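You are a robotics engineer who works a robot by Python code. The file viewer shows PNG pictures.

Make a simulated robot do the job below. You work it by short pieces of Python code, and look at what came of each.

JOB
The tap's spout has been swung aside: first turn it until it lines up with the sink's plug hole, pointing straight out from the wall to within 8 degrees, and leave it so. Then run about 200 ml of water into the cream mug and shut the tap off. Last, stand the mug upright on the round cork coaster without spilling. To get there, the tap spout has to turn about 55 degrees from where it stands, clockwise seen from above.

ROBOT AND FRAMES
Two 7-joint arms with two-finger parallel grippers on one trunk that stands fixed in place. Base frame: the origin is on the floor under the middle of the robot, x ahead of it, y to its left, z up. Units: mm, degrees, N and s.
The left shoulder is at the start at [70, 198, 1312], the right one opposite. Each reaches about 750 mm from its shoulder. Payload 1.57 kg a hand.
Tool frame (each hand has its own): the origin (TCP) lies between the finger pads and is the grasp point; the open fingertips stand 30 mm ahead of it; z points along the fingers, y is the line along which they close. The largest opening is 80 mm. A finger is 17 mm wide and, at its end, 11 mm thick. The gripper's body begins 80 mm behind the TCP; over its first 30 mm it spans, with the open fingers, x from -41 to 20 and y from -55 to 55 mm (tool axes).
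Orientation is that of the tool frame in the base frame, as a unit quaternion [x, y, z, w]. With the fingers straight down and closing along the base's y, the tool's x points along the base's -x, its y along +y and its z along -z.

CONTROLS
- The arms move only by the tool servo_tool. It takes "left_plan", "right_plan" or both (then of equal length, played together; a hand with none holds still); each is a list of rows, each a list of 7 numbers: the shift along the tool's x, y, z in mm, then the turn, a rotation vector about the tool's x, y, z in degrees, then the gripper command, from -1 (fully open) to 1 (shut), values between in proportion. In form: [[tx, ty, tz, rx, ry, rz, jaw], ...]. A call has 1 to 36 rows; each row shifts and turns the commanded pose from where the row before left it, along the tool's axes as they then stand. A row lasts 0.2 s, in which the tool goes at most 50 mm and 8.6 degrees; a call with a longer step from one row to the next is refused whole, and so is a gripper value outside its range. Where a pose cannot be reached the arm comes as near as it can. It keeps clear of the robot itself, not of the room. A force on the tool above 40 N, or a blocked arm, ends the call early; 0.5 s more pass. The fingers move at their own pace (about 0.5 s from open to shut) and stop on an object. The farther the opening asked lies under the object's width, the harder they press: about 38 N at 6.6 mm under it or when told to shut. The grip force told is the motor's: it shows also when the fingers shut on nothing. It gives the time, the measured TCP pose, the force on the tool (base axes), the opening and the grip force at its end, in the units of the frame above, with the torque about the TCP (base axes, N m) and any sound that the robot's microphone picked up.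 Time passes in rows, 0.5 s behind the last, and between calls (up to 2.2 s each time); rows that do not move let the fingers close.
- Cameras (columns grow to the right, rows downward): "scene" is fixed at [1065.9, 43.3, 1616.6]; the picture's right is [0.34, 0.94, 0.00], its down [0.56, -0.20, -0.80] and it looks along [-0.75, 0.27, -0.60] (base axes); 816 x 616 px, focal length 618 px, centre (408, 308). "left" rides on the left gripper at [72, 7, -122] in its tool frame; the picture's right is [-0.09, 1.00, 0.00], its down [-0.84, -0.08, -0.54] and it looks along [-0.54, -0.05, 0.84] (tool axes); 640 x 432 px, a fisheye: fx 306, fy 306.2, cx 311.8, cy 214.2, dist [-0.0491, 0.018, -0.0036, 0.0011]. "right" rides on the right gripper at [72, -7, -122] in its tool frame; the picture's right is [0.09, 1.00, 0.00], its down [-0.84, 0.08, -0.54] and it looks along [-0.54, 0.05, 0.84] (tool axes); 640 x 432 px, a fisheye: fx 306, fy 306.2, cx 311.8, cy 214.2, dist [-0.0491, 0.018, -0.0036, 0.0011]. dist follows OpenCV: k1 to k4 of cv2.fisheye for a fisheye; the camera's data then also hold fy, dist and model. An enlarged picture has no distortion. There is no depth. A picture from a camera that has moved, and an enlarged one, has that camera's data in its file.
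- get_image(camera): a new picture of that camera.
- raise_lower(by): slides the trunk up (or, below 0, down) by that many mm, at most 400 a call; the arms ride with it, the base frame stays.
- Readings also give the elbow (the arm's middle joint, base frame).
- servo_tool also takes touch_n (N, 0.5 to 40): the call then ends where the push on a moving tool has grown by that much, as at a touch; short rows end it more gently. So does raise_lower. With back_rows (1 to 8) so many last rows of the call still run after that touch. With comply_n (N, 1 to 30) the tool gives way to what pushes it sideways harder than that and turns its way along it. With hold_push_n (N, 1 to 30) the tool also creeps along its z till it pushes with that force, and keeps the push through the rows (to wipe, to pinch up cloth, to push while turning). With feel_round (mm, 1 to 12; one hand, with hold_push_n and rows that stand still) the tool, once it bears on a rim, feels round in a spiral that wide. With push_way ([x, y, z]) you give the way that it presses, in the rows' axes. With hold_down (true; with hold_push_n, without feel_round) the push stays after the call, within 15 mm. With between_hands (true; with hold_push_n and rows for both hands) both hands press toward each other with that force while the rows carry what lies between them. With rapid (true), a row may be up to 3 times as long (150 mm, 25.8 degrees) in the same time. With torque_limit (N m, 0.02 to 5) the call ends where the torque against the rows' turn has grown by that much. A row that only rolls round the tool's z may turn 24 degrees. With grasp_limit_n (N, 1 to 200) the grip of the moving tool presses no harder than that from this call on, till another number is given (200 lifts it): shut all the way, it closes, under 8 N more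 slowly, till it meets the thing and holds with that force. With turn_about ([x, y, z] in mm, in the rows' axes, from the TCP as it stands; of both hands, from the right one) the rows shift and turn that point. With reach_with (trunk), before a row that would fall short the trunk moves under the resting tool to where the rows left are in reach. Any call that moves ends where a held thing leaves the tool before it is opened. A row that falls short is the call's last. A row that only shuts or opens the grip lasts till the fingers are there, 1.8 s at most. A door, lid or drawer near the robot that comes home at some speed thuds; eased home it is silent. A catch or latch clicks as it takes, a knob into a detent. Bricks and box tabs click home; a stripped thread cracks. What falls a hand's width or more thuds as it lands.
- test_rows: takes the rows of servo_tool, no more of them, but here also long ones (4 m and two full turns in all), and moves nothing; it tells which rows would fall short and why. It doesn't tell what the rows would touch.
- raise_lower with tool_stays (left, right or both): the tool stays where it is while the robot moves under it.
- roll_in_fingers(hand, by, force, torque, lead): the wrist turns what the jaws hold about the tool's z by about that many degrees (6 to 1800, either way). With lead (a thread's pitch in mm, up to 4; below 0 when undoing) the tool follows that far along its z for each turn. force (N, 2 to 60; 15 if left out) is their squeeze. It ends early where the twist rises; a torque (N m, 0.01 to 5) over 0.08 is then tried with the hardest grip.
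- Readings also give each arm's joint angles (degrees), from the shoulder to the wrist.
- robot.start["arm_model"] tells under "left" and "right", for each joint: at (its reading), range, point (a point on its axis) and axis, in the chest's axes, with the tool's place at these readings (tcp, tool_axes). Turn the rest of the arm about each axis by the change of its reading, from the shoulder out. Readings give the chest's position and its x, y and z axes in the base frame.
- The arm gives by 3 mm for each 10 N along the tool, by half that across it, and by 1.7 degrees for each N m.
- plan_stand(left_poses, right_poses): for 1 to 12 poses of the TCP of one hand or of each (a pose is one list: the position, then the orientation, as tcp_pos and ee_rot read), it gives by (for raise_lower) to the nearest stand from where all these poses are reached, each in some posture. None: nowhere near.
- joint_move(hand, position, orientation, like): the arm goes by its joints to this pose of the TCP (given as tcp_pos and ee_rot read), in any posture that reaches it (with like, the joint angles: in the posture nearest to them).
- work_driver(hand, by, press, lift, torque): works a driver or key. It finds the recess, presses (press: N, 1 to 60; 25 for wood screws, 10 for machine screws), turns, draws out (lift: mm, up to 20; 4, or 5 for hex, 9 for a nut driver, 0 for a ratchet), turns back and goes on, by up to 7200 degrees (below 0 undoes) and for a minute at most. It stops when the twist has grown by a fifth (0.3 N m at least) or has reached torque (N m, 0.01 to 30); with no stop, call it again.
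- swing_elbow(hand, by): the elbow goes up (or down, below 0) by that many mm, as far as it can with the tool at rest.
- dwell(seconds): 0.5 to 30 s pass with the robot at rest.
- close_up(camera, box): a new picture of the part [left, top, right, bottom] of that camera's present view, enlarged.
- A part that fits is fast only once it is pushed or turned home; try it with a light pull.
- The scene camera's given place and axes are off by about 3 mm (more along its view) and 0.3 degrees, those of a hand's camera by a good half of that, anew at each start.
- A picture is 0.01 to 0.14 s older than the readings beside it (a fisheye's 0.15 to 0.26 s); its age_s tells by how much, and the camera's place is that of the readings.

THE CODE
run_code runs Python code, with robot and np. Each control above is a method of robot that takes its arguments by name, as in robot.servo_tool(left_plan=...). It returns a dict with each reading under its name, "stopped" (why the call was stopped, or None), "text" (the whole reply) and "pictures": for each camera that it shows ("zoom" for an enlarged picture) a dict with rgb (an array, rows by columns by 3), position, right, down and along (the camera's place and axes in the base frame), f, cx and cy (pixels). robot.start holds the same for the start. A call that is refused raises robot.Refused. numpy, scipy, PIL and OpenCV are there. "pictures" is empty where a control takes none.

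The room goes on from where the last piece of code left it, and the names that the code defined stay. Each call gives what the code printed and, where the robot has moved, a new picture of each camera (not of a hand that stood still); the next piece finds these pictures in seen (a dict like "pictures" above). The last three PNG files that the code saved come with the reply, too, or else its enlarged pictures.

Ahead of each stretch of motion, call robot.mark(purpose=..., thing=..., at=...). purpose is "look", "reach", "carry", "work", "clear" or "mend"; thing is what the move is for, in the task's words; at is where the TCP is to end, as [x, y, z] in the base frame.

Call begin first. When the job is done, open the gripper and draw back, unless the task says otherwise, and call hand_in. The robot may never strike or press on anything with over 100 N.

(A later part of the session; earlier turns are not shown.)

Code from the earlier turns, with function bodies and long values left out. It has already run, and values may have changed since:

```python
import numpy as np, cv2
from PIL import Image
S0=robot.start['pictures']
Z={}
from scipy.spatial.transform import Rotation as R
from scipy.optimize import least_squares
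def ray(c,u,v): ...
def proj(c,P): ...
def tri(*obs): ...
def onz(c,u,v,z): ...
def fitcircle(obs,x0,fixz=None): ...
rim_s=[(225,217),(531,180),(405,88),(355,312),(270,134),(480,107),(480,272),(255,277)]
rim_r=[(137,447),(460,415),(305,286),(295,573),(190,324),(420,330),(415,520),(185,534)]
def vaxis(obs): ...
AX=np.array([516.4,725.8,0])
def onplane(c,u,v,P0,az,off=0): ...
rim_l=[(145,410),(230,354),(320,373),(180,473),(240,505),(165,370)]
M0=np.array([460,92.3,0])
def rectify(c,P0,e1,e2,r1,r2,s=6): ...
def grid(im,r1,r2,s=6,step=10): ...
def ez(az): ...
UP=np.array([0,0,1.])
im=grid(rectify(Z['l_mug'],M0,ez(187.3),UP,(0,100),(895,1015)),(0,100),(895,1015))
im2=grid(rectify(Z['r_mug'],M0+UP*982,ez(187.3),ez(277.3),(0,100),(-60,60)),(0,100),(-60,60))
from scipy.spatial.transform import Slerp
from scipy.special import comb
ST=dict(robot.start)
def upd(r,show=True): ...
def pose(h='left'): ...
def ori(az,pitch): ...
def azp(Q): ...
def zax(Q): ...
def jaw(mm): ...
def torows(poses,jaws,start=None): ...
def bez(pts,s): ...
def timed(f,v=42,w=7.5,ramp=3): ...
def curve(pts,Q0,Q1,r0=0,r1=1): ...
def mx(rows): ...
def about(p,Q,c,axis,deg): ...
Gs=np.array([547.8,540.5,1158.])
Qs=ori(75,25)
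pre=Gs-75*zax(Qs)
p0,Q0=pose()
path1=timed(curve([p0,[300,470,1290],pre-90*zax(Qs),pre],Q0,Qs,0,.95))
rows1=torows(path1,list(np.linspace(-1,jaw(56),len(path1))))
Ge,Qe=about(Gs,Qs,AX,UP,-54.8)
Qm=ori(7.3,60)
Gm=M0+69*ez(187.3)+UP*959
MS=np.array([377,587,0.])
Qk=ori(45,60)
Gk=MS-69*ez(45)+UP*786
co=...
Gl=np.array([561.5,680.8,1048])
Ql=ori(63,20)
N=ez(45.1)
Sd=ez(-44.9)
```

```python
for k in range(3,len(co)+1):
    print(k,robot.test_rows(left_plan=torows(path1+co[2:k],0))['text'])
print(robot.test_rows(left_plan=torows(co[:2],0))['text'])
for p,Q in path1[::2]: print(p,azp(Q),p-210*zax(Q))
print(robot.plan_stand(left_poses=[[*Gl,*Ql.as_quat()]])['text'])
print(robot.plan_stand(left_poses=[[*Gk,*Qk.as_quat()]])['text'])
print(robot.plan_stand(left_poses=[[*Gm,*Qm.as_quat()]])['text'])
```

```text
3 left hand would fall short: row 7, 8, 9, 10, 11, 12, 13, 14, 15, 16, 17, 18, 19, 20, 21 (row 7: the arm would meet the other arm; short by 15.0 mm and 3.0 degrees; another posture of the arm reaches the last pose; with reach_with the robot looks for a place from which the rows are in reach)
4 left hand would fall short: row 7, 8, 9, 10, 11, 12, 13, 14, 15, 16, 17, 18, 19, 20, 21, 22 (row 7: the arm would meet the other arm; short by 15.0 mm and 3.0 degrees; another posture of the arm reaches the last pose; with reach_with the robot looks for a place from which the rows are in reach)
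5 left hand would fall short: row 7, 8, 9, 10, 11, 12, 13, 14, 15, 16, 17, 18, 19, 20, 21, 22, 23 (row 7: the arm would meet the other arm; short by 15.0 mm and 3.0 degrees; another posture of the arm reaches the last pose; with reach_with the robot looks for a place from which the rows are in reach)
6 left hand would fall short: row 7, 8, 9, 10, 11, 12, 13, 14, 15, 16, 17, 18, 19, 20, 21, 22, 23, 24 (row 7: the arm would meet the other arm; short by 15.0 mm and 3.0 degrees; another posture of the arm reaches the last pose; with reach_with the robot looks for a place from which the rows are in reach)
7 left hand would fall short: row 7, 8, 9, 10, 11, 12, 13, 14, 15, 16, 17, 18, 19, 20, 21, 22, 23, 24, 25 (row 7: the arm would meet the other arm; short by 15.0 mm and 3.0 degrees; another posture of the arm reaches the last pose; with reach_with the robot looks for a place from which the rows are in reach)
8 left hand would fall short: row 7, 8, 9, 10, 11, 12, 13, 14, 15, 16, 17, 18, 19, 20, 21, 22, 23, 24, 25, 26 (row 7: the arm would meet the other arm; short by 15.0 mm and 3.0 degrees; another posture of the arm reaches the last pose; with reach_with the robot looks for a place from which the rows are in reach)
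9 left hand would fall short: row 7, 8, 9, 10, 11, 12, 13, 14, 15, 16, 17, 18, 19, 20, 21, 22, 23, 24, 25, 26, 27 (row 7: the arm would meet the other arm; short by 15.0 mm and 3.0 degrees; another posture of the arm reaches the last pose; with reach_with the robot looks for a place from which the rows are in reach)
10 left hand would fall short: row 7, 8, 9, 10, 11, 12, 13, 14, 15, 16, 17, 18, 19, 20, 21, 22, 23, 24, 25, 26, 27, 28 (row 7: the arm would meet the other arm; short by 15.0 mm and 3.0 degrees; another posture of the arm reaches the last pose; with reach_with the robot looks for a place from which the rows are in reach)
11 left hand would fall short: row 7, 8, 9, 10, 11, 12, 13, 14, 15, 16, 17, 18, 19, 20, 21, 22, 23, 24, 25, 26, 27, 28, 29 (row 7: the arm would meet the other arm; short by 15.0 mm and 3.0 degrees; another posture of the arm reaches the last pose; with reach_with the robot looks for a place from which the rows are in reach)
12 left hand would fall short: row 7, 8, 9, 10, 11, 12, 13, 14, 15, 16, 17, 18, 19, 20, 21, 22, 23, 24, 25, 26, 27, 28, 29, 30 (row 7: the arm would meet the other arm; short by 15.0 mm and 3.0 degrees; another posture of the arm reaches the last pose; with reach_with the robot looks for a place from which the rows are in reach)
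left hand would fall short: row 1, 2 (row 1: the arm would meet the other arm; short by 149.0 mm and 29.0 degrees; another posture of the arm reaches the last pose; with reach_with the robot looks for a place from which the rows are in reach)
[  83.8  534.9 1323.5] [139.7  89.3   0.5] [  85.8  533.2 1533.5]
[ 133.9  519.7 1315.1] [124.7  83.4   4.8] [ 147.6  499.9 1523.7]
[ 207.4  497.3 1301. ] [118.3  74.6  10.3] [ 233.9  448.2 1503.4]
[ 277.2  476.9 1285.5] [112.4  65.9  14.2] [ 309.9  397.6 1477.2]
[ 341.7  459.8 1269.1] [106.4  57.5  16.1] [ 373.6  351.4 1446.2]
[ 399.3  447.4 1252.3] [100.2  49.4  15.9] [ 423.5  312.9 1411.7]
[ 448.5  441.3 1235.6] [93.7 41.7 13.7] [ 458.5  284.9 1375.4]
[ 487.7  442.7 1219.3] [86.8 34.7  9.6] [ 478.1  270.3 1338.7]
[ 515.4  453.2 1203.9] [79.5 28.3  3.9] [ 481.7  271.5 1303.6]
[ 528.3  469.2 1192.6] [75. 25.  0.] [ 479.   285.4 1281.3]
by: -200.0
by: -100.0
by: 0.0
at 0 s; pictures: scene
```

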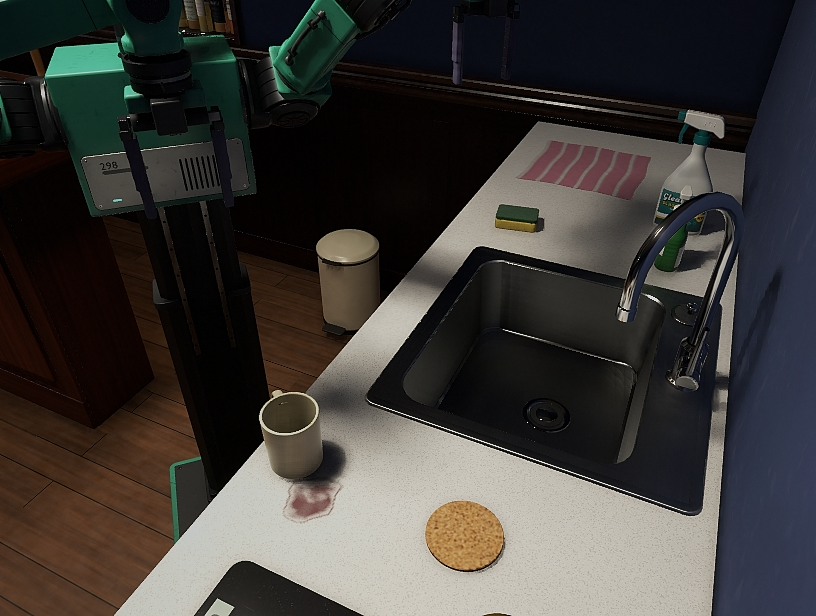

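```python
AM=robot.start['arm_model']
def fk(q,h='left',chest=None):
    m=AM[h];Rm=np.eye(3);t=np.zeros(3);pts=[]
    for i in range(7):
        p=np.array(m['point'][i]);pts.append(Rm@p+t)
        r=R.from_rotvec(np.array(m['axis'][i])*np.radians(q[i]-m['at'][i])).as_matrix()
        t=t+Rm@(p-r@p);Rm=Rm@r
    C=np.array(ST['chest axes']).T;c=np.array(ST['chest position'] if chest is None else chest)
    return C@(Rm@np.array(m['tcp'])+t)+c,R.from_matrix(C@Rm@np.array(m['tool_axes']).T),np.array([C@p+c for p in pts])
print(fk(ST['left_joint angles'])[0],fk(ST['left_joint angles'])[1].as_quat().round(3))
def ik(p,Q,q0,h='left',chest=None,w=0.02):
    lo,hi=np.array(AM[h]['range']).T
    def res(q):
        a,b,_=fk(q,h,chest);return np.r_[a-p,3*(b.inv()*Q).as_rotvec(degrees=True),w*(q-q0)]
    r=least_squares(res,np.clip(q0,lo+3.1,hi-3.1),bounds=(lo+3,hi-3));return r.x,np.linalg.norm(r.fun[:6])
q=np.array(ST['left_joint angles'],float)
def dens(seq,n=4):
    out=[]
    for a,b in zip(seq,seq[1:]):
        f=curve([a[0],b[0]],a[1],b[1]);out+=[f(s) for s in np.linspace(0,1,n+1)[1:]]
    return out
for i,(p,Q) in enumerate(path1+dens(co[1:])):
    q,e=ik(p,Q,q)
    if i%4==3: print(p,q,round(e,1),fk(q)[2][3])
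pr,Qr=pose('right')
def rpath(tgt,n,Q1=None):
    f=curve([pr,tgt],Qr,Q1 or Qr);return [f(3*s*s-2*s**3) for s in np.clip(np.arange(1,n+1)/12,0,1)]
for tgt in [[300,-280,1290]]:
  for k in [2,3,6,9,12]:
    L=path1+co[2:k]
    print(k,robot.test_rows(left_plan=torows(L,0),right_plan=torows(rpath(tgt,len(L)),-1,(pr,Qr)))['text'])
```

```text
[  75.8  534.9 1325.4] [0. 1. 0. 0.]
[ 171.   508.4 1308.3] [119.4  -5.2  61.6 117.8  49.6  89.   42.4] 0.0 [ 281.8  200.  1446.7]
[ 310.2  467.8 1277.4] [ 80.8 -20.   49.4 121.5  73.4  98.   39.4] 0.0 [ 311.5  132.7 1291.1]
[ 425.   443.5 1243.9] [ 58.5 -20.   35.3 111.4  90.3  96.   41.5] 0.0 [ 286.4  128.  1205.6]
[ 503.1  446.8 1211.5] [ 48.4 -18.8  32.1 103.9 100.4  79.2  34.2] 0.0 [ 265.7  132.  1169. ]
[ 530.2  474.8 1189.7] [ 42.7 -14.2  34.  101.8 110.7  67.3  24.6] 0.0 [ 253.6  152.2 1146.6]
[ 547.8  540.5 1158. ] [ 46.2  -4.1  40.8  87.4 115.8  59.9  27.7] 0.0 [ 264.9  198.7 1153.4]
[ 460.3  546.4 1158. ] [ 50.2 -20.   73.4 116.8 161.   55.8 -43. ] 14.3 [ 262.2  137.9 1161.8]
[ 383.1  593.3 1158. ] [ 132.    22.5  123.7  117.4  136.3   69.8 -144.6] 0.0 [ 245.   315.1 1448.8]
[ 332.   574.6 1183.4] [ 136.3   18.9  114.4  128.5  130.7   77.9 -145.1] 0.0 [ 235.6  303.  1468.9]
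[ 380.  300. 1080.] [ 118.2  -20.   144.   141.   144.4   73.3 -129.6] 62.8 [ 292.1  128.2 1405.5]
[ 356.8   79.1 1019.6] [ 119.   -20.   144.   138.3  104.4   83.4 -114.9] 179.1 [ 290.7  128.2 1408.8]
[391.6  83.5 959. ] [ 99.3 -20.  144.  107.4 107.3  75.6 -95. ] 171.7 [ 310.5  128.2 1328.2]
[391.6  83.5 999. ] [110.1 -20.  144.  117.6 102.4  77.8 -97.8] 173.8 [ 303.1  128.2 1373.1]
[ 330.  450. 1000.] [ 105.2  -16.5  140.4  134.   155.4   47.2 -103.8] 0.0 [ 311.3  144.3 1355.2]
[328.2 538.2 786. ] [  60.5    9.7  144.    74.   161.    37.4 -101.5] 7.3 [ 270.5  256.6 1172.2]
2 right hand would fall short: row 12 (row 12: joint 1, 6 at its end (1 is at the shoulder); short by 3.0 mm and 0.0 degrees; another posture of the arm reaches the last pose; with reach_with the robot looks for a place from which the rows are in reach)
3 right hand would fall short: row 12, 13 (row 12: joint 1, 6 at its end (1 is at the shoulder); short by 3.0 mm and 0.0 degrees; another posture of the arm reaches the last pose; with reach_with the robot looks for a place from which the rows are in reach)
6 left hand would fall short: row 22, 23, 24 (row 22: joint 5 at its end (1 is at the shoulder); short by 15.0 mm and 5.0 degrees; another posture of the arm reaches the last pose; with reach_with the robot looks for a place from which the rows are in reach)
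right hand would fall short: row 12, 13 (row 12: joint 1, 6 at its end (1 is at the shoulder); short by 3.0 mm and 0.0 degrees; another posture of the arm reaches the last pose; with reach_with the robot looks for a place from which the rows are in reach)
9 left hand would fall short: row 22, 23, 24, 25, 26, 27 (row 22: joint 5 at its end (1 is at the shoulder); short by 15.0 mm and 5.0 degrees; another posture of the arm reaches the last pose; with reach_with the robot looks for a place from which the rows are in reach)
right hand would fall short: row 12, 13 (row 12: joint 1, 6 at its end (1 is at the shoulder); short by 3.0 mm and 0.0 degrees; another posture of the arm reaches the last pose; with reach_with the robot looks for a place from which the rows are in reach)
12 left hand would fall short: row 22, 23, 24, 25, 26, 27, 28, 29, 30 (row 22: joint 5 at its end (1 is at the shoulder); short by 15.0 mm and 5.0 degrees; another posture of the arm reaches the last pose; with reach_with the robot looks for a place from which the rows are in reach)
right hand would fall short: row 12, 13 (row 12: joint 1, 6 at its end (1 is at the shoulder); short by 3.0 mm and 0.0 degrees; another posture of the arm reaches the last pose; with reach_with the robot looks for a place from which the rows are in reach)
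at 0 s; pictures: scene
```

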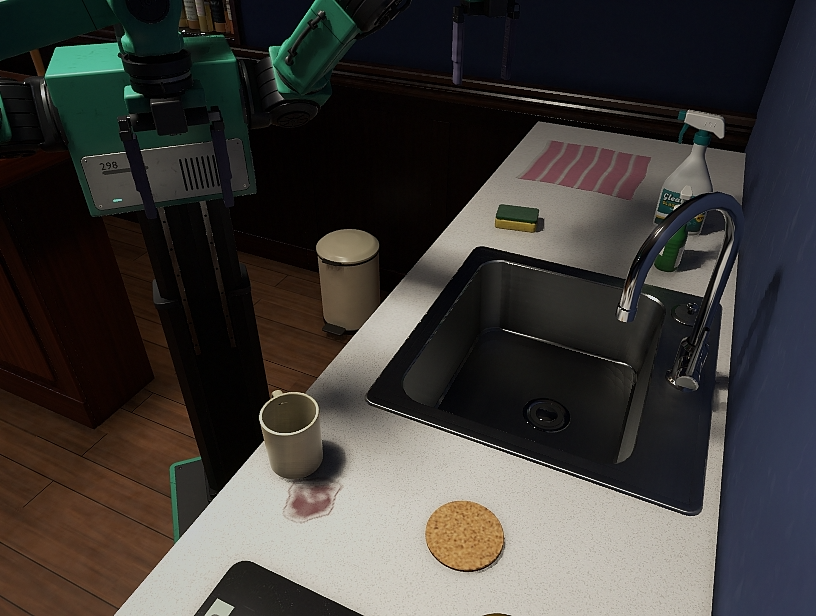

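```python
mL=AM['left'];AXS=np.array(mL['axis']);AXS/=np.linalg.norm(AXS,axis=1)[:,None];PTS=np.array(mL['point']);AT=np.array(mL['at']);LO,HI=np.array(mL['range']).T
KS=[np.array([[0,-a[2],a[1]],[a[2],0,-a[0]],[-a[1],a[0],0]]) for a in AXS];K2=[k@k for k in KS]
TA=np.array(mL['tool_axes']).T;CH=np.array(ST['chest axes']).T;C0=np.array(ST['chest position'])
def fkf(q,dz=0):
    Rm=CH.copy();t=C0+UP*dz;P=[];A=[]
    for i in range(7):
        P.append(Rm@PTS[i]+t);A.append(Rm@AXS[i]);a=np.radians(q[i]-AT[i]);r=np.eye(3)+np.sin(a)*KS[i]+(1-np.cos(a))*K2[i]
        t=t+Rm@(PTS[i]-r@PTS[i]);Rm=Rm@r
    return Rm@np.array(mL['tcp'])+t,Rm@TA,np.array(P),np.array(A)
def ikf(p,Q,q0,dz=0,fix=None,it=60):
    q=np.array(q0,float);M=Q.as_matrix();idx=[i for i in range(7) if i!=fix]
    for _ in range(it):
        a,b,P,A=fkf(q,dz);e=np.r_[p-a,200*cv2.Rodrigues(M@b.T)[0].ravel()]
        if np.linalg.norm(e)<0.2: break
        J=np.vstack([np.cross(A,a-P).T,200*A.T])[:,idx]
        d=J.T@np.linalg.solve(J@J.T+25*np.eye(6),e);d*=min(1,0.5/np.abs(d).max());q[idx]+=np.degrees(d)
    return (q+180)%360-180,np.linalg.norm(e)
def flip(q): return (q*np.array([1,1,1,1,1,-1,1])+np.array([0,0,0,0,180,0,180])+180)%360-180
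print(fkf(np.zeros(7))[:3]); print(fkf([0,0,0,90,0,0,0])[:3])
CO=np.array([656.5,268.9,0]);Qc=ori(7,60);Gc=CO-69*ez(7)+UP*965
keys={'sp0':(Gs,Qs),'sp.5':co[3],'sp1':(Ge,Qe),'mugpre':co[7],'mug':(Gm,Qm),'sinkup':co[10],'sink':(Gk,Qk),'lever':(Gl,Ql),'coast':(Gc,Qc)}
for dz in [0,-150]:
  print('dz',dz)
  for k,(p,Q) in keys.items():
    print(k)
    for q2 in [0,20,40,60,80]:
        got=[]
        for s in [[20,q2,0,90,0,-40,0],[70,q2,-40,90,90,40,0],[-20,q2,20,110,-60,-40,0]]:
            q,e=ikf(p,Q,s,dz,fix=1)
            if q[5]<0:q=flip(q)
            if e<1 and np.all(q[:4]>LO[:4]) and np.all(q[:4]<HI[:4]) and not any(np.abs(q-g).max()<3 for g in got):
                got.append(q);print('   ',q.round(),fkf(q,dz)[2][3].round())
```

```text
0.,  1., -0.],
       [ 0., -0., -1.]]), array([[  69.7,  133.5, 1311.7],
       [  69.7,  198.3, 1311.7],
       [  69.7,  198.3, 1236.8],
       [  97.5,  198.3, 1061.9],
       [  69.7,  198.4,  970.6],
       [  69.7,  255.7,  776.7],
       [  69.7,  255.7,  721.7]]))
(array([ 592.7,  255.7, 1034.1]), array([[-0.,  0.,  1.],
       [-0.,  1., -0.],
       [-1., -0., -0.]]), array([[  69.7,  133.5, 1311.7],
       [  69.7,  198.3, 1311.7],
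       [  69.7,  198.3, 1236.8],
       [  97.5,  198.3, 1061.9],
       [ 188.8,  198.4, 1034.1],
       [ 382.7,  255.7, 1034.1],
       [ 437.7,  255.7, 1034.1]]))
dz 0
sp0
    [ 46.   0.  29.  63. 108.  62.  55.] [ 268.  212. 1157.]
    [ 44.   0.  36.  87. 120.  64.  30.] [ 258.  215. 1146.]
    [ 39.  20.  -1.  66. 138.  77.  65.] [ 238.  284. 1146.]
    [ 37.  20.  16.  84. 138.  79.  43.] [ 230.  291. 1142.]
    [ 40.  40. -28.  72. 164.  87.  80.] [ 217.  349. 1175.]
    [ 39.  40.  -6.  80. 159.  88.  58.] [ 212.  357. 1179.]
    [  67.   60.  -80.   79. -164.   89.  102.] [ 208.  401. 1258.]
    [  72.   60.  -65.   72. -166.   87.   83.] [ 213.  402. 1276.]
sp.5
    [ 22.   0.  33. 110. 157.  63.   7.] [ 184.  213. 1088.]
    [ 21.   0.  54. 116. 176.  64. -15.] [ 174.  221. 1084.]
    [  6.  20.  22. 112. 166.  67.  31.] [ 119.  294. 1084.]
    [   6.   20.   43.  114. -177.   67.    9.] [ 112.  302. 1087.]
    [ -8.  40.  17. 114. 174.  68.  52.] [  72.  365. 1124.]
    [  -7.   40.   38.  113. -169.   68.   31.] [  68.  372. 1130.]
    [ -24.   60.   18.  115. -179.   66.   74.] [  46.  419. 1194.]
    [ -23.   60.   38.  111. -162.   65.   52.] [  46.  423. 1202.]
sp1
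    [   2.   20.   57.  117. -140.   75.  -22.] [  94.  306. 1086.]
    [   7.   20.   73.   99. -132.   76.  -46.] [ 104.  309. 1089.]
    [ -43.   40.   57.  119. -127.   42.    7.] [ -40.  377. 1173.]
    [ -37.   40.   64.   97. -102.   44.  -27.] [ -26.  378. 1164.]
mugpre
    [-15.   0. -44. 131. 147.  97.  38.] [  24.  179. 1065.]
    [-17.   0. -20. 142. 162.  98.  18.] [  24.  189. 1065.]
    [ -0.  20. -54. 135. 164. 104.  59.] [  85.  263. 1069.]
    [ -1.  20. -28. 139. 178. 105.  39.] [  90.  272. 1072.]
    [  28.   40.  -77.  140. -174.  103.   87.] [ 173.  338. 1130.]
    [  87.   40. -105.  129. -133.   84.  102.] [ 278.  338. 1292.]
mug
    [-14.   0. -37. 119. 152.  84.  39.] [  31.  182. 1064.]
    [-15.   0. -16. 128. 166.  85.  19.] [  31.  191. 1063.]
    [ -1.  20. -50. 122. 166.  90.  59.] [  82.  264. 1069.]
    [ -2.  20. -27. 125. 178.  90.  39.] [  87.  272. 1072.]
    [  27.   40.  -78.  126. -175.   89.   86.] [ 170.  338. 1129.]
    [  74.   40. -102.  117. -143.   77.   96.] [ 269.  338. 1248.]
sinkup
    [-11.   0.  28. 128. 176.  90.  17.] [  47.  212. 1062.]
    [ -11.    0.   53.  127. -169.   90.   -2.] [  40.  220. 1063.]
    [ -27.   20.   23.  131. -171.   86.   39.] [ -12.  294. 1094.]
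    [ -26.   20.   46.  124. -155.   85.   20.] [ -12.  302. 1098.]
    [ -43.   40.   23.  133. -161.   78.   59.] [ -37.  367. 1160.]
    [ -41.   40.   44.  121. -144.   77.   39.] [ -33.  374. 1163.]
    [ -65.   60.   52.  120. -134.   64.   57.] [ -19.  426. 1252.]
sink
    [ 10.   0.  54.  70. 176.  46.  -8.] [ 127.  221. 1068.]
    [  10.    0.   76.   69. -171.   46.  -38.] [ 119.  225. 1067.]
    [ -13.   20.   19.   73. -170.   41.   29.] [  44.  292. 1080.]
    [ -12.   20.   41.   65. -154.   41.   -4.] [  44.  301. 1084.]
    [ -21.   40.   -3.   74. -166.   34.   59.] [  28.  358. 1122.]
    [ -19.   40.   16.   63. -142.   33.   20.] [  34.  365. 1127.]
    [ -17.   60.  -32.   73. -171.   26.   94.] [  53.  407. 1173.]
    [ -14.   60.  -16.   61. -133.   24.   45.] [  64.  411. 1178.]
lever
    [ 63.  20. 107.  31. -32.   7. 132.] [ 268.  309. 1203.]
    [ 55.  20.  71.  41. 114.  14.  21.] [ 260.  308. 1191.]
    [ 56.  40. -79.  12. 178.  29. 111.] [ 245.  338. 1199.]
    [ 48.  40.   4.  31. 148.  32.  60.] [ 229.  360. 1204.]
coast
    [ 25.   0.  -1.  80. 176.  75.   9.] [ 201.  198. 1097.]
    [ 25.   0.  20.  81. 178.  75. -13.] [ 199.  208. 1096.]
    [  25.   20.  -22.   84. -166.   73.   27.] [ 194.  274. 1107.]
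    [  26.   20.   -2.   77. -163.   73.    5.] [ 197.  283. 1112.]
    [  36.   40.  -50.   87. -149.   65.   46.] [ 205.  343. 1156.]
    [  39.   40.  -35.   72. -141.   63.   23.] [ 213.  347. 1168.]
dz -150
sp0
    [ 67.   0.  30.  61. 105.  70.  39.] [ 309.  212. 1087.]
    [ 64.   0.  35.  86. 113.  72.  15.] [ 304.  214. 1073.]
    [ 59.  20.  -1.  65. 137.  87.  48.] [ 286.  283. 1066.]
    [ 57.  20.  15.  84. 134.  88.  26.] [ 280.  291. 1059.]
    [ 61.  40. -29.  71. 167.  96.  63.] [ 256.  349. 1086.]
    [ 60.  40.  -7.  79. 158.  97.  41.] [ 251.  356. 1088.]
    [  91.   60.  -85.   79. -156.   96.   87.] [ 219.  401. 1167.]
sp.5
    [ 54.   0.  34. 107. 146.  81. -11.] [ 286.  214. 1035.]
    [ 53.   0.  52. 118. 157.  82. -31.] [ 279.  220. 1024.]
    [ 39.  20.  21. 110. 163.  89.  10.] [234. 293. 997.]
    [ 38.  20.  43. 115. 172.  90. -10.] [226. 301. 994.]
    [ 25.  40.  15. 114. 180.  91.  30.] [ 174.  365. 1005.]
    [  26.   40.   37.  112. -172.   91.   10.] [ 168.  372. 1009.]
    [  10.   60.   16.  117. -165.   88.   49.] [ 116.  419. 1050.]
    [  11.   60.   35.  109. -157.   87.   28.] [ 114.  423. 1057.]
    [ -58.   80.   68.  120. -150.   76.   71.] [  60.  449. 1143.]
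sp1
    [  63.   20.   53.  108. -178.  109.  -44.] [ 279.  305. 1073.]
    [  63.   20.   75.  108. -179.  109.  -65.] [ 274.  309. 1066.]
    [  19.   40.   53.  116. -140.   95.  -10.] [ 144.  376. 1000.]
    [  24.   40.   68.   99. -139.   96.  -33.] [ 150.  379. 1006.]
mugpre
    [ 24.   0. -50. 141. 169. 140.  49.] [187. 177. 941.]
    [  41.   20.  -31.  138. -151.  136.   56.] [245. 270. 997.]
    [  74.   40.  -60.  132. -118.  113.   84.] [ 273.  340. 1119.]
mug
    [ 10.   0. -44. 134. 161. 121.  40.] [134. 179. 920.]
    [  9.   0. -18. 140. 169. 121.  18.] [137. 190. 920.]
    [  24.   20.  -53.  139. -174.  122.   64.] [183. 263. 947.]
    [  25.   20.  -27.  135. -166.  122.   43.] [192. 272. 955.]
    [  49.   40.  -70.  144. -148.  112.   90.] [ 233.  339. 1032.]
    [  54.   40.  -53.  129. -137.  109.   72.] [ 245.  342. 1053.]
sinkup
    [ 26.   0.  33. 132. 157. 121.  -7.] [201. 213. 948.]
    [ 25.   0.  58. 140. 165. 122. -28.] [188. 222. 941.]
    [   6.   20.   29.  138. -173.  124.   23.] [119. 296. 936.]
    [   7.   20.   54.  134. -167.  124.   -0.] [113. 305. 938.]
    [ -17.   40.   36.  143. -147.  114.   48.] [ 38. 371. 982.]
    [ -14.   40.   55.  129. -141.  114.   25.] [ 43. 376. 986.]
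    [ -62.   60.   80.  125. -116.   89.   47.] [ -17.  428. 1110.]
sink
    [  4.   0.  47. 104. 178.  77.  -2.] [105. 219. 914.]
    [   4.    0.   68.  103. -172.   77.  -24.] [ 98. 224. 913.]
    [ -20.   20.   31.  108. -165.   71.   25.] [ 14. 297. 937.]
    [ -19.   20.   51.   99. -154.   71.    3.] [ 14. 304. 941.]
    [ -38.   40.   24.  110. -156.   61.   47.] [ -22.  368. 1000.]
    [ -36.   40.   41.   96. -140.   60.   23.] [ -18.  373. 1003.]
    [ -59.   60.   26.  110. -151.   48.   70.] [ -15.  421. 1081.]
    [ -55.   60.   39.   95. -129.   48.   40.] [  -8.  423. 1081.]
lever
    [ 60.  20.  37.  41. 119.  37.  40.] [ 278.  300. 1065.]
    [ 56.  20.  51.  62. 141.  40.   6.] [ 267.  304. 1048.]
    [ 48.  40.  -7.  47. 157.  50.  58.] [ 232.  356. 1053.]
    [ 46.  40.  19.  58. 161.  51.  30.] [ 222.  366. 1052.]
    [  56.   60.  -53.   54. -175.   53.   80.] [ 198.  404. 1095.]
    [  57.   60.  -27.   51. -175.   53.   53.] [ 197.  408. 1108.]
coast
    [ 39.   0.  -1.  91. 177. 100.   7.] [247. 198. 984.]
    [ 38.   0.  19.  93. 174. 100. -14.] [245. 207. 982.]
    [  38.   20.  -18.   96. -162.   98.   24.] [237. 276. 990.]
    [  39.   20.    2.   88. -164.   98.    3.] [238. 285. 996.]
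    [  45.   40.  -37.  100. -142.   90.   41.] [ 229.  346. 1035.]
    [  48.   40.  -24.   83. -140.   88.   20.] [ 233.  350. 1047.]
at 0 s; pictures: none, as the robot has not moved
```

```python
rng=np.random.default_rng(0)
def swivel(q,dz=0):
    P=fkf(q,dz)[2];s,e,w=P[1],P[3],P[5];a=(w-s)/np.linalg.norm(w-s);d=-UP+a*a[2];d/=np.linalg.norm(d);l=np.cross(UP,a);l/=np.linalg.norm(l)
    return np.degrees(np.arctan2((e-s)@l,(e-s)@d))
def margin(q): return np.minimum(q-LO,HI-q).min()
def sols(p,Q,dz=0,step=20,n=8):
    out=[]
    for q5 in range(-160,161,step):
        for _ in range(n):
            s=rng.uniform(LO*.7,HI*.7);s[3]=rng.uniform(50,120);s[4]=q5
            q,e=ikf(p,Q,s,dz,fix=4,it=30)
            if e<1 and margin(q)>2 and not any(np.abs(q-g).max()<3 for g in out): out.append(q)
    return out
import time;t=time.time()
for k,dz in [('sp0',0),('sp1',0),('mugpre',0),('mug',0),('sinkup',0),('sink',-100),('lever',-150),('coast',-100)]:
    print(k,dz)
    for q in sorted(sols(*keys[k],dz),key=lambda q:(q[5]>0,q[4])): print('  ',q.round().astype(int),'sw',round(swivel(q,dz)),'m',round(margin(q)))
print(time.time()-t, swivel(np.array(ST['left_joint angles'])))
```

```text
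sp0 0
   [  85  -20  106   71 -160  -23 -103] sw -91 m 3
   [  78  -20   93   67 -140  -29 -114] sw -80 m 3
   [  69  -18   77   64 -120  -36 -122] sw -67 m 5
   [  59  -13   58   63 -100  -46 -126] sw -51 m 10
   [  50   -5   38   63  -80  -57 -126] sw -32 m 18
   [  42    7   17   64  -60  -68 -122] sw -11 m 30
   [  38   22   -3   67  -40  -79 -114] sw 12 m 36
   [  39   37  -24   71  -20  -86 -103] sw 35 m 29
   [ 48  52 -49  75   0 -89 -89] sw 60 m 26
   [ 74  61 -90  80  20 -88 -75] sw 86 m 27
   [ 110   56 -141   84   40  -80  -60] sw 115 m 6
   [-54 144   5  87  60 -64 -46] sw 149 m 3
   [116  -5 144  89 100 -26 -37] sw -144 m 3
   [102 -16 128  84 140 -16 -60] sw -116 m 7
   [ 97 -18 123  80 160 -17 -75] sw -108 m 4
   [  81   60  -79   71 -160   86   86] sw 95 m 4
   [ 108   55 -122   67 -140   78   98] sw 118 m 24
   [ -59  138   27   64 -120   68  106] sw 141 m 7
   [116  -2 137  67 -40  29  98] sw -150 m 10
   [112  -7 126  71 -20  23  86] sw -139 m 16
   [108 -12 118  75   0  19  73] sw -131 m 11
   [103 -15 112  80  20  17  59] sw -122 m 8
   [ 99 -18 107  84  40  16  44] sw -114 m 5
   [ 92 -21 100  87  60  18  30] sw -103 m 2
   [ 61 -17  62  89 100  43  21] sw -56 m 6
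   [ 43   0  36  87 120  64  30] sw -19 m 23
   [ 37  22  14  84 140  80  44] sw 15 m 24
   [ 39  41  -7  80 160  88  59] sw 44 m 4
sp1 0
   [  43  126  -70  105 -160   -1   91] sw 129 m 4
   [  40  126  -70  101 -140   -5   72] sw 131 m 21
   [  16  130  -67   96 -100  -22   44] sw 148 m 17
   [-12 139 -64  96 -80 -42  44] sw 173 m 8
   [168  41 116  96 -80 -42  44] sw 173 m 2
   [137  27 112  98 -60 -65  55] sw -153 m 33
   [109  15 102 101 -40 -83  72] sw -120 m 32
   [ 85   8  90 105 -20 -93  91] sw -91 m 22
   [ 61   6  78 109   0 -97 112] sw -64 m 18
   [  84  126 -110  109    0   -3  -93] sw 99 m 21
   [ 35   9  67 113  20 -92 133] sw -34 m 23
   [  99  129 -114  117   40  -16 -139] sw 89 m 18
   [  42    8   90  105 -160   93  -73] sw -40 m 4
   [  18   16   78  101 -140   83  -54] sw -10 m 24
   [ -10   27   68   98 -120   65  -37] sw 22 m 44
   [ 139  138 -116   96 -100   42  -26] sw 56 m 9
   [ -41   42   64   96 -100   42  -26] sw 56 m 25
   [ 110  129 -112   96  -80   22  -26] sw 81 m 18
   [  93  126 -109   98  -60   11  -37] sw 93 m 21
   [  86  125 -108  101  -40    5  -54] sw 98 m 22
   [  83  126 -109  105  -20    1  -73] sw 100 m 21
   [ 28 129 -66 117 140  16 158] sw 140 m 14
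   [ 124   19  122  117  140   75 -139] sw -135 m 24
   [ 39 127 -68 113 160   8 133] sw 133 m 4
   [  92    9  113  113  160   92 -115] sw -97 m 4
mugpre 0
   [ -21  -11  -41  130  -40  -91 -152] sw -23 m 12
   [  -4   16  -52  134  -20 -103 -126] sw 9 m 10
   [  18   35  -69  138    0 -105 -101] sw 38 m 6
   [  27   39  -50  134 -160  103   67] sw 49 m 4
   [  69   44  -88  130 -140   91   93] sw 81 m 14
   [ 115   22 -130  127 -120   64  121] sw 126 m 17
mug 0
   [  -7   12  -44  120  -20  -88 -129] sw 6 m 24
   [  18   36  -69  125    0  -90 -101] sw 41 m 19
   [  68   43 -117  129   20  -80  -68] sw 83 m 15
   [  32   41  -60  120 -160   88   71] sw 57 m 4
   [  80   38 -109  116 -140   75  100] sw 97 m 24
   [-20 -11 -12 129 160  80   9] sw -20 m 4
sinkup 0
   [137  22 137 121 -40 -22  45] sw -171 m 10
   [147  34 135 125 -20 -22  12] sw 173 m 12
   [158  46 132 129   0 -27 -19] sw 158 m 12
   [ -15    5   26  129    0  -89 -156] sw 14 m 15
   [ -45   42   24  133   20  -76 -119] sw 62 m 11
   [  8 117 -64 133  20 -39 -57] sw 132 m 11
   [ -21   13   47  125 -160   87   12] sw 27 m 4
   [ -48   47   45  121 -140   73   45] sw 70 m 18
   [ 132  133 -135  121 -140   73   45] sw 70 m 12
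sink -100
   [-63 123 -26  88 -40 -16  27] sw 173 m 3
   [ 71   0 115  88 -40 -50 112] sw -96 m 23
   [ 35 -11  78  91 -20 -64 146] sw -48 m 12
   [-37  99 -34  96   0 -22 -41] sw 140 m 29
   [-58  73   9 100  20 -35 -89] sw 108 m 8
   [ -33   38   17  100   20  -54 -132] sw 61 m 33
   [ -12   12   53   91 -160   64   -7] sw 22 m 4
   [ -35   44   31   88 -140   50   27] sw 71 m 24
   [ 67  -4 128 100 160  53 -89] sw -86 m 4
lever -150
   [  88    9  110   48 -160   -8 -120] sw -92 m 4
   [  85   10  102   44 -140  -13 -132] sw -85 m 24
   [  80   10   90   41 -120  -18 -139] sw -75 m 33
   [  67   15   56   40  -80  -30 -143] sw -48 m 29
   [  59   20   36   41  -60  -37 -139] sw -30 m 33
   [  52   29   14   44  -40  -45 -132] sw -7 m 40
   [  48   42  -10   48  -20  -50 -120] sw 21 m 46
   [  52   57  -42   53    0  -53 -105] sw 52 m 51
   [  83   67 -101   58   20  -51  -85] sw 89 m 46
   [111  19 124  58  20   0  29] sw -149 m 23
   [113  20 129  62  40  -6   5] sw -152 m 18
   [  78   65  -67   48 -160   50   64] sw 92 m 4
   [ 106   61 -119   44 -140   44   76] sw 119 m 24
   [ -63  128   27   41 -120   37   83] sw 142 m 3
   [ -61  137    3   39 -100   30   87] sw 161 m 5
   [114  25 137  44 -40  13  76] sw -163 m 10
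   [112  22 129  48 -20   8  64] sw -156 m 18
   [111  20 124  53   0   4  49] sw -151 m 23
   [ 90   8 109  62 140   6 -61] sw -95 m 24
   [ 56  19  52  62 140  40   5] sw -23 m 24
   [ 92   8 115  58 160   0 -85] sw -98 m 4
   [ 46  40  20  58 160  51  29] sw 23 m 4
coast -100
   [  32    3   -4   90    0  -92 -170] sw -2 m 2
   [  33   24  -22   94   20  -90 -152] sw 25 m 20
   [  45   46  -48   98   40  -78 -134] sw 58 m 37
   [  94   56 -112  101   60  -55 -115] sw 100 m 35
   [  34   23   -2   86 -160   89    7] sw 28 m 4
   [  43   41  -27   82 -140   80   21] sw 54 m 24
   [  67   53  -65   79 -120   67   32] sw 80 m 44
   [  99   52 -112   77 -100   51   39] sw 106 m 35
   [-62 138  35  77 -80  37  39] sw 127 m 4
   [ 117   42 -145   77  -80   37   39] sw 127 m 2
   [ 37 -16  34  94 160  90 -27] sw -25 m 4
2.929771900177002 -120.25167160720363
at 0 s; pictures: none, as the robot has not moved
```

```python
q0=np.array(ST['left_joint angles'],float)
def jl(qa,qb,dz=0):
    F=[fkf(qa+(qb-qa)*s,dz) for s in np.linspace(0,1,31)];P=np.array([f[0] for f in F])
    a,b=P[0],P[-1];u=(b-a)/np.linalg.norm(b-a);s=np.clip((P-a)@u,0,np.linalg.norm(b-a))
    rot=sum(np.degrees(np.linalg.norm(cv2.Rodrigues(f[1]@g[1].T)[0])) for f,g in zip(F,F[1:]))
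    return round(np.linalg.norm(P-a-s[:,None]*u,axis=1).max()),round(rot),P
FL=R.from_rotvec([0,0,np.pi])
for az,pi,fl in [(75,25,0),(60,25,0),(60,40,0),(45,35,0),(60,25,1),(60,5,0)]:
    Q=ori(az,pi)*(FL if fl else R.identity());p=Gs-100*zax(Q);print(az,pi,fl)
    for q in sorted(sols(p,Q),key=lambda q:(q[5]>0,q[4])):
        sw=swivel(q)
        if sw>-25 and margin(q)>10 and q[0]>0: print('  ',q.round().astype(int),'sw',round(sw),'m',round(margin(q)),jl(q0,q)[:2])
```

```text
75 25 0
   [  37    2    6   82  -60  -85 -126] sw -6 m 25 (442, 405)
   [  36   20  -12   85  -40  -97 -116] sw 17 m 18 (482, 403)
   [ 112   58 -130  102   40 -100  -59] sw 106 m 15 (721, 380)
   [ 113   55 -117   85 -140   97  100] sw 111 m 18 (548, 298)
   [ 36  -2  19 104 120  83  30] sw -9 m 21 (170, 129)
   [ 34  22   3 102 140 100  43] sw 22 m 15 (205, 138)
60 25 0
   [  24   11    4  103  -40  -83 -138] sw 4 m 32 (423, 396)
   [  21   37  -11  107  -20  -94 -118] sw 33 m 21 (466, 390)
   [ 27  61 -30 112   0 -97 -97] sw 61 m 18 (516, 383)
   [  90   78 -104  116   20  -92  -75] sw 91 m 23 (652, 363)
   [ 27  -5  29 119 140  75  10] sw -13 m 18 (158, 139)
60 40 0
   [  44    3   15   93  -40  -93 -155] sw -15 m 17 (419, 409)
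   [  38   22    0   97  -20 -102 -140] sw 9 m 13 (453, 402)
   [  41   60  -29  106   20 -103 -106] sw 56 m 12 (526, 387)
   [ 89  77 -89 109  40 -92 -89] sw 84 m 23 (637, 368)
   [  81   74  -64   93 -140   93   69] sw 83 m 22 (492, 281)
   [ 44   1  33 109 140  92   3] sw -15 m 23 (144, 133)
45 35 0
   [  19   36    6  115    0  -93 -140] sw 25 m 22 (427, 391)
   [   7   65    1  119   20  -87 -115] sw 58 m 25 (453, 379)
   [  5 112 -20 123  40 -61 -80] sw 111 m 21 (518, 355)
   [   2   81   15  107 -140   79   57] sw 79 m 24 (399, 294)
60 25 1
   [ 24  11   4 103 -40 -83  42] sw 4 m 32 (423, 306)
   [ 21  37 -11 107 -20 -94  62] sw 33 m 21 (466, 317)
   [ 27  61 -30 112   0 -97  83] sw 61 m 18 (516, 331)
   [  90   78 -104  116   20  -92  105] sw 91 m 23 (652, 355)
60 5 0
   [  14  -13   21   98  -80  -43 -121] sw -18 m 10 (370, 385)
   [   7   16   -1  100  -60  -66 -110] sw 16 m 39 (424, 384)
   [  9  44 -22 103 -40 -84 -94] sw 48 m 31 (480, 383)
   [ 31  67 -56 106 -20 -95 -74] sw 77 m 20 (559, 380)
   [  97   70 -133  111    0  -98  -54] sw 104 m 14 (692, 368)
   [  5  31   6 119 140  77  56] sw 34 m 24 (222, 165)
at 0 s; pictures: none, as the robot has not moved
```

```python
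def solsA(p,Q,dz=0):
    out=[]
    for q2 in [-15,-5,5,15,25]:
        q,e=ikf(p,Q,[20,q2,10,100,140,70,20],dz,fix=1)
        if e<1: out.append(f"{q.round().astype(int)} sw{swivel(q,dz):.0f} el{fkf(q,dz)[2][3].round().astype(int)}")
    return '\n    '.join(out)
for dz in [0,50]:
  for pi in [35,45,55]:
    Q=ori(7.3,pi);tip=M0+52*ez(187.3)+UP*932;G=tip-30*zax(Q)
    print(dz,pi,'grasp\n   ',solsA(G,Q,dz));print('pre\n   ',solsA(G-55*zax(Q),Q,dz))
print('sp1\n   ',solsA(Ge,ori(70,15)))
print('sp0\n   ',solsA(Gs,ori(75,15)))
for az in [80,100]:
    print('sink',az,'\n   ',solsA(MS-72*ez(az)+UP*782,ori(az,48),-100))
    print('sinkup',az,'\n   ',solsA(MS-72*ez(az)+UP*982,ori(az,48),-100))
print('coast\n   ',solsA(CO-72*ez(50)+UP*962,ori(50,48),-100))
```

```text
0 35 grasp
    [-42 -15 -13 129 149  34  14] sw-42 el[ -70  128 1115]
    [-37  -5 -17 129 145  42  26] sw-30 el[ -60  169 1098]
    [-32   5 -22 130 143  50  36] sw-18 el[ -41  210 1086]
    [-25  15 -28 129 144  58  46] sw-5 el[ -13  251 1080]
    [-16  25 -36 129 146  67  56] sw9 el[  27  289 1081]
pre
    [-56 -15 -19 140 144  32  15] sw-55 el[-113  125 1156]
    [-50  -5 -22 140 139  41  26] sw-43 el[-104  166 1132]
    [-44   5 -26 141 137  51  36] sw-31 el[ -84  208 1113]
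    [-36  15 -30 141 137  60  45] sw-18 el[ -54  249 1099]
    [-26  25 -37 140 139  70  54] sw-4 el[ -12  289 1092]
0 45 grasp
    [-36 -15 -13 131 154  52   9] sw-35 el[ -47  128 1101]
    [-31  -5 -16 131 154  58  19] sw-23 el[ -35  169 1085]
    [-25   5 -20 130 155  64  28] sw-11 el[ -14  211 1075]
    [-19  15 -25 130 158  70  38] sw2 el[  15  252 1072]
    [-10  25 -33 129 162  76  49] sw16 el[  54  290 1078]
pre
    [-47 -15 -20 143 150  54   8] sw-43 el[ -86  125 1128]
    [-40  -5 -21 143 149  62  18] sw-31 el[ -71  167 1106]
    [-34   5 -24 143 151  69  27] sw-19 el[ -47  209 1089]
    [-26  15 -28 142 153  76  36] sw-6 el[ -14  250 1081]
    [-16  25 -34 141 157  83  47] sw8 el[  29  290 1081]
0 55 grasp
    [-26 -15 -11 130 157  70   6] sw-27 el[ -13  128 1085]
    [-22  -5 -14 129 160  75  15] sw-16 el[   2  170 1071]
    [-17   5 -18 129 164  79  25] sw-4 el[  24  211 1065]
    [-10  15 -24 128 170  83  35] sw9 el[  52  252 1067]
    [ -1  25 -32 126 176  86  46] sw23 el[  89  291 1079]
pre
    [-33 -15 -18 142 153  77   6] sw-31 el[ -37  126 1096]
    [-27  -5 -19 141 157  83  14] sw-19 el[ -18  168 1078]
    [-20   5 -21 141 161  88  24] sw-7 el[   8  210 1068]
    [-13  15 -25 139 167  93  34] sw6 el[  41  252 1068]
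    [ -3  25 -32 138 175  96  45] sw20 el[  82  291 1078]
50 35 grasp
    [-39 -15  -9 118 147  27  19] sw-42 el[ -60  129 1158]
    [-35  -5 -15 119 141  35  33] sw-30 el[ -51  169 1143]
    [-30   5 -21 119 139  43  44] sw-18 el[ -34  210 1133]
    [-24  15 -29 119 139  52  54] sw-4 el[  -6  250 1128]
    [-14  25 -39 119 142  61  64] sw11 el[  34  288 1130]
pre
    [-52 -15 -15 130 142  26  20] sw-55 el[-103  127 1193]
    [-47  -5 -19 131 136  35  33] sw-44 el[ -95  167 1174]
    [-42   5 -24 131 134  44  43] sw-31 el[ -78  209 1158]
    [-35  15 -30 131 134  54  52] sw-18 el[ -50  249 1147]
    [-25  25 -39 131 136  64  61] sw-4 el[  -9  288 1141]
50 45 grasp
    [-34 -15  -9 121 155  43  11] sw-36 el[ -43  129 1148]
    [-30  -5 -14 121 153  49  22] sw-24 el[ -33  170 1134]
    [-26   5 -19 121 154  56  33] sw-11 el[ -14  211 1125]
    [-19  15 -26 121 155  62  43] sw2 el[  13  251 1123]
    [-10  25 -36 120 158  68  55] sw17 el[  53  289 1128]
pre
    [-46 -15 -15 133 152  45  11] sw-45 el[ -83  127 1176]
    [-41  -5 -18 134 150  52  21] sw-33 el[ -72  168 1156]
    [-35   5 -22 134 150  60  31] sw-21 el[ -52  210 1142]
    [-28  15 -27 134 151  67  41] sw-8 el[ -22  251 1134]
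    [-18  25 -35 133 154  74  51] sw6 el[  18  290 1133]
50 55 grasp
    [-27 -15  -8 121 158  60   8] sw-29 el[ -16  130 1135]
    [-23  -5 -13 121 161  65  17] sw-17 el[  -4  170 1123]
    [-18   5 -18 120 164  69  27] sw-5 el[  16  212 1117]
    [-12  15 -24 119 168  73  37] sw8 el[  43  252 1118]
    [ -3  25 -34 118 173  77  49] sw23 el[  81  290 1128]
pre
    [-35 -15 -14 134 155  66   7] sw-34 el[ -46  127 1150]
    [-30  -5 -16 134 158  72  16] sw-22 el[ -32  169 1134]
    [-24   5 -20 133 161  77  26] sw-10 el[  -9  211 1123]
    [-17  15 -25 132 165  82  35] sw3 el[  21  252 1121]
    [ -8  25 -32 131 171  86  47] sw17 el[  60  290 1128]
sp1
    [ 28 -15  66 121 159  41 -13] sw-32 el[ 196  158 1098]
    [ 15  -5  56 122 156  50   4] sw-14 el[ 152  200 1074]
    [  6   5  50 122 156  57  17] sw1 el[ 114  241 1068]
    [ -1  15  45 121 158  64  28] sw15 el[  83  282 1075]
    [ -8  25  42 121 161  69  39] sw28 el[  58  321 1093]
sp0
    [ 50 -15  53  89  98  40  32] sw-46 el[ 270  155 1167]
    [ 41  -5  38  88 109  52  36] sw-25 el[ 250  194 1137]
    [ 36   5  27  88 118  62  41] sw-8 el[ 234  233 1125]
    [ 33  15  18  86 127  70  47] sw8 el[ 222  271 1125]
    [ 32  25   8  85 136  77  53] sw23 el[ 212  307 1135]
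sink 80 
    [ 15 -15  62  97 144  51  24] sw-27 el[147 157 976]
    [  5  -5  48  96 150  60  37] sw-7 el[108 197 963]
    [ -2   5  38  95 156  65  47] sw9 el[ 83 237 964]
    [ -7  15  30  93 162  70  57] sw23 el[ 66 276 973]
    [-10  25  22  92 169  72  66] sw37 el[ 58 313 989]
sinkup 80 
    [ 28 -15  56 125 138  82   5] sw-30 el[ 200  156 1001]
    [ 19  -5  49 124 145  90  14] sw-15 el[168 197 980]
    [ 11   5  44 123 153  96  23] sw-1 el[139 239 974]
    [  5  15  40 121 162 101  32] sw12 el[114 280 978]
    [  0  25  37 119 171 104  41] sw24 el[ 93 319 992]
sink 100 
    [ 38 -15  74  83 108  51  49] sw-52 el[ 230  159 1022]
    [ 23  -5  51  81 125  67  58] sw-23 el[183 198 987]
    [ 15   5  38  79 137  75  66] sw-2 el[157 237 979]
    [ 11  15  26  77 148  81  73] sw15 el[141 275 983]
    [ 10  25  15  74 160  84  82] sw32 el[134 311 996]
sinkup 100 
    [ 41 -15  53 110 112  82  28] sw-39 el[ 245  155 1037]
    [ 32  -5  44 110 122  93  33] sw-22 el[ 218  196 1009]
    [ 25   5  36 108 132 101  39] sw-7 el[195 237 997]
    [ 20  15  31 107 142 108  47] sw6 el[175 277 997]
    [ 17  25  26 105 153 112  55] sw20 el[ 158  315 1007]
coast
    [ 37 -15   8  82 133  85  38] sw-11 el[ 237  137 1035]
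    [ 38  -5  -3  80 145  91  45] sw5 el[ 245  175 1034]
    [ 42   5 -14  77 158  94  54] sw22 el[ 256  213 1044]
    [ 49  15 -29  74 173  96  64] sw41 el[ 270  250 1068]
    [  64   25  -57   68 -161   93   79] sw70 el[ 289  283 1123]
at 0 s; pictures: none, as the robot has not moved
```

```python
def sdf(P):
    P=np.atleast_2d(P);n=(P-AX)@N+234;s=(P-AX)@Sd
    d=np.stack([np.abs(n)-(187-45),np.abs(s)-(232-45)],1)
    inside=-(np.linalg.norm(np.maximum(d,0),axis=1)+np.minimum(d.max(1),0)-45)
    h=P[:,2]-911
    return np.where(inside>0,np.hypot(inside,np.maximum(h,0)),h)
def clear(q,dz):
    t,M,P,A=fkf(q,dz);fe=P[4]+A[4]*((P[5]-P[4])@A[4]);L=lambda a,b:a+np.linspace(0,1,15)[:,None]*(b-a)
    return dict(fore=round(sdf(L(P[3],fe)).min()),wrist=round(sdf(L(fe,P[5])).min()),hand=round(sdf(L(P[5],t)).min()),fe=fe.round())
for pi in [50,55,60]:
  for az in [80,95,110]:
    for dz in [0,50]:
      Q=ori(az,pi);G=MS-53*ez(az)+UP*(734+25)-30*zax(Q)
      q,e=ikf(G,Q,[20,0,30,80,140,70,20],dz,fix=1)
      print(pi,az,dz,q.round().astype(int),round(e),round(swivel(q,dz)),clear(q,dz))
z=robot.close_up(camera='scene',box=[0,0,420,316])
```

```text
50 80 0 [ 10   0  52  69 143  43  46] 0 -7 {'fore': 75, 'wrist': 63, 'hand': 63, 'fe': array([308., 421., 970.])}
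50 80 50 [ 26   0  79  49 118  23  45] 0 -38 {'fore': 81, 'wrist': 63, 'hand': 63, 'fe': array([306., 420., 969.])}
50 95 0 [ 27   0  63  56 117  46  65] 0 -29 {'fore': 100, 'wrist': 81, 'hand': 81, 'fe': array([367., 418., 976.])}
50 95 50 [41  0 97 37 81 27 70] 82 -87 {'fore': 99, 'wrist': 51, 'hand': 48, 'fe': array([378., 375., 975.])}
50 110 0 [ 53   0 110  44  60  37  81] 81 -109 {'fore': 96, 'wrist': 41, 'hand': 41, 'fe': array([406., 392., 971.])}
50 110 50 [ 37   0  67  35 108  44  81] 149 -39 {'fore': 100, 'wrist': 68, 'hand': 13, 'fe': array([ 423.,  355., 1004.])}
55 80 0 [ 12   0  57  69 148  46  37] 0 -11 {'fore': 83, 'wrist': 81, 'hand': 81, 'fe': array([304., 435., 976.])}
55 80 50 [ 31   0  91  51 124  23  26] 0 -49 {'fore': 81, 'wrist': 81, 'hand': 81, 'fe': array([297., 428., 970.])}
55 95 0 [ 29   0  68  57 122  47  55] 0 -32 {'fore': 107, 'wrist': 98, 'hand': 98, 'fe': array([358., 433., 983.])}
55 95 50 [ 41   0 100  41  92  28  56] 81 -80 {'fore': 100, 'wrist': 65, 'hand': 61, 'fe': array([365., 388., 977.])}
55 110 0 [43  0 87 42 94 48 71] 72 -68 {'fore': 98, 'wrist': 43, 'hand': 40, 'fe': array([406., 398., 970.])}
55 110 50 [ 37   0  73  35 110  44  73] 151 -43 {'fore': 95, 'wrist': 61, 'hand': 16, 'fe': array([410., 359., 993.])}
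60 80 0 [ 17   0  63  68 150  49  29] 0 -16 {'fore': 90, 'wrist': 100, 'hand': 98, 'fe': array([302., 449., 981.])}
60 80 50 [ 41   0 113  53 123  20   5] 18 -73 {'fore': 71, 'wrist': 71, 'hand': 88, 'fe': array([291., 418., 966.])}
60 95 0 [ 33   0  76  58 124  47  46] 0 -40 {'fore': 113, 'wrist': 115, 'hand': 114, 'fe': array([349., 447., 987.])}
60 95 50 [ 30   0  72  47 128  40  50] 83 -35 {'fore': 111, 'wrist': 89, 'hand': 78, 'fe': array([357., 405., 990.])}
60 110 0 [ 36   0  70  48 120  55  64] 82 -39 {'fore': 114, 'wrist': 64, 'hand': 49, 'fe': array([405., 407., 987.])}
60 110 50 [ 36   0  74  38 119  46  66] 147 -40 {'fore': 108, 'wrist': 70, 'hand': 29, 'fe': array([400., 374., 996.])}
at 0 s; pictures: 042_zoom.png
```

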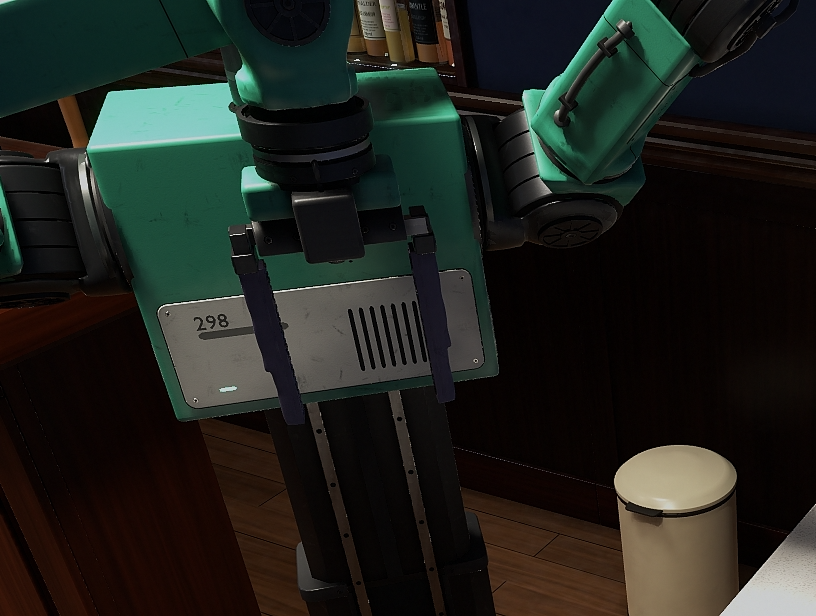

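```python
Qs=ori(80,15);pre=Gs-75*zax(Qs)
p0,Q0=pose()
path1=timed(curve([p0,[300,480,1270],pre-70*zax(Qs),pre],Q0,Qs,0,.95))
Qe=ori(74,12)
PI=52
def mugpose(c,zb,az,pi=None):
    Q=ori(az,pi or PI);return np.array([c[0],c[1],zb+25])-53*ez(az)-30*zax(Q),Q
Gm,Qm=mugpose(M0,907,7.3)
seq=[(Gs,Qs),(about(Gs,Qs,AX,UP,-27)[0],ori(77,14)),(Ge,Qe),(Ge-60*zax(Qe),Qe),(np.array([390,300,1080.]),ori(40,35)),(Gm-50*zax(Qm),Qm),(Gm,Qm),(Gm+UP*35,Qm),mugpose([410,330],945,55),mugpose([377,560],940,90),mugpose(MS,734,90)]
RT=np.array([335,-170,1275.])
print(mx(torows(path1,0)))
for k in [0,4,7,11]:
    L=path1+seq[:k]
    print(k,robot.test_rows(left_plan=torows(L,0),right_plan=torows(rpath(RT,len(L)),-1,(pr,Qr)))['text'])
```

```text
(20, np.float64(39.8), np.float64(7.1))
0 every row is in reach
4 every row is in reach
7 left hand would fall short: row 25, 26, 27 (row 25: joint 4, 5 at its end (1 is at the shoulder); short by 147.0 mm and 23.0 degrees; another posture of the arm reaches the last pose; with reach_with the robot looks for a place from which the rows are in reach)
11 left hand would fall short: row 25, 26, 27, 28, 29 (row 25: joint 4, 5 at its end (1 is at the shoulder); short by 147.0 mm and 23.0 degrees; another posture of the arm reaches the last pose; with reach_with the robot looks for a place from which the rows are in reach)
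at 0 s; pictures: scene
```

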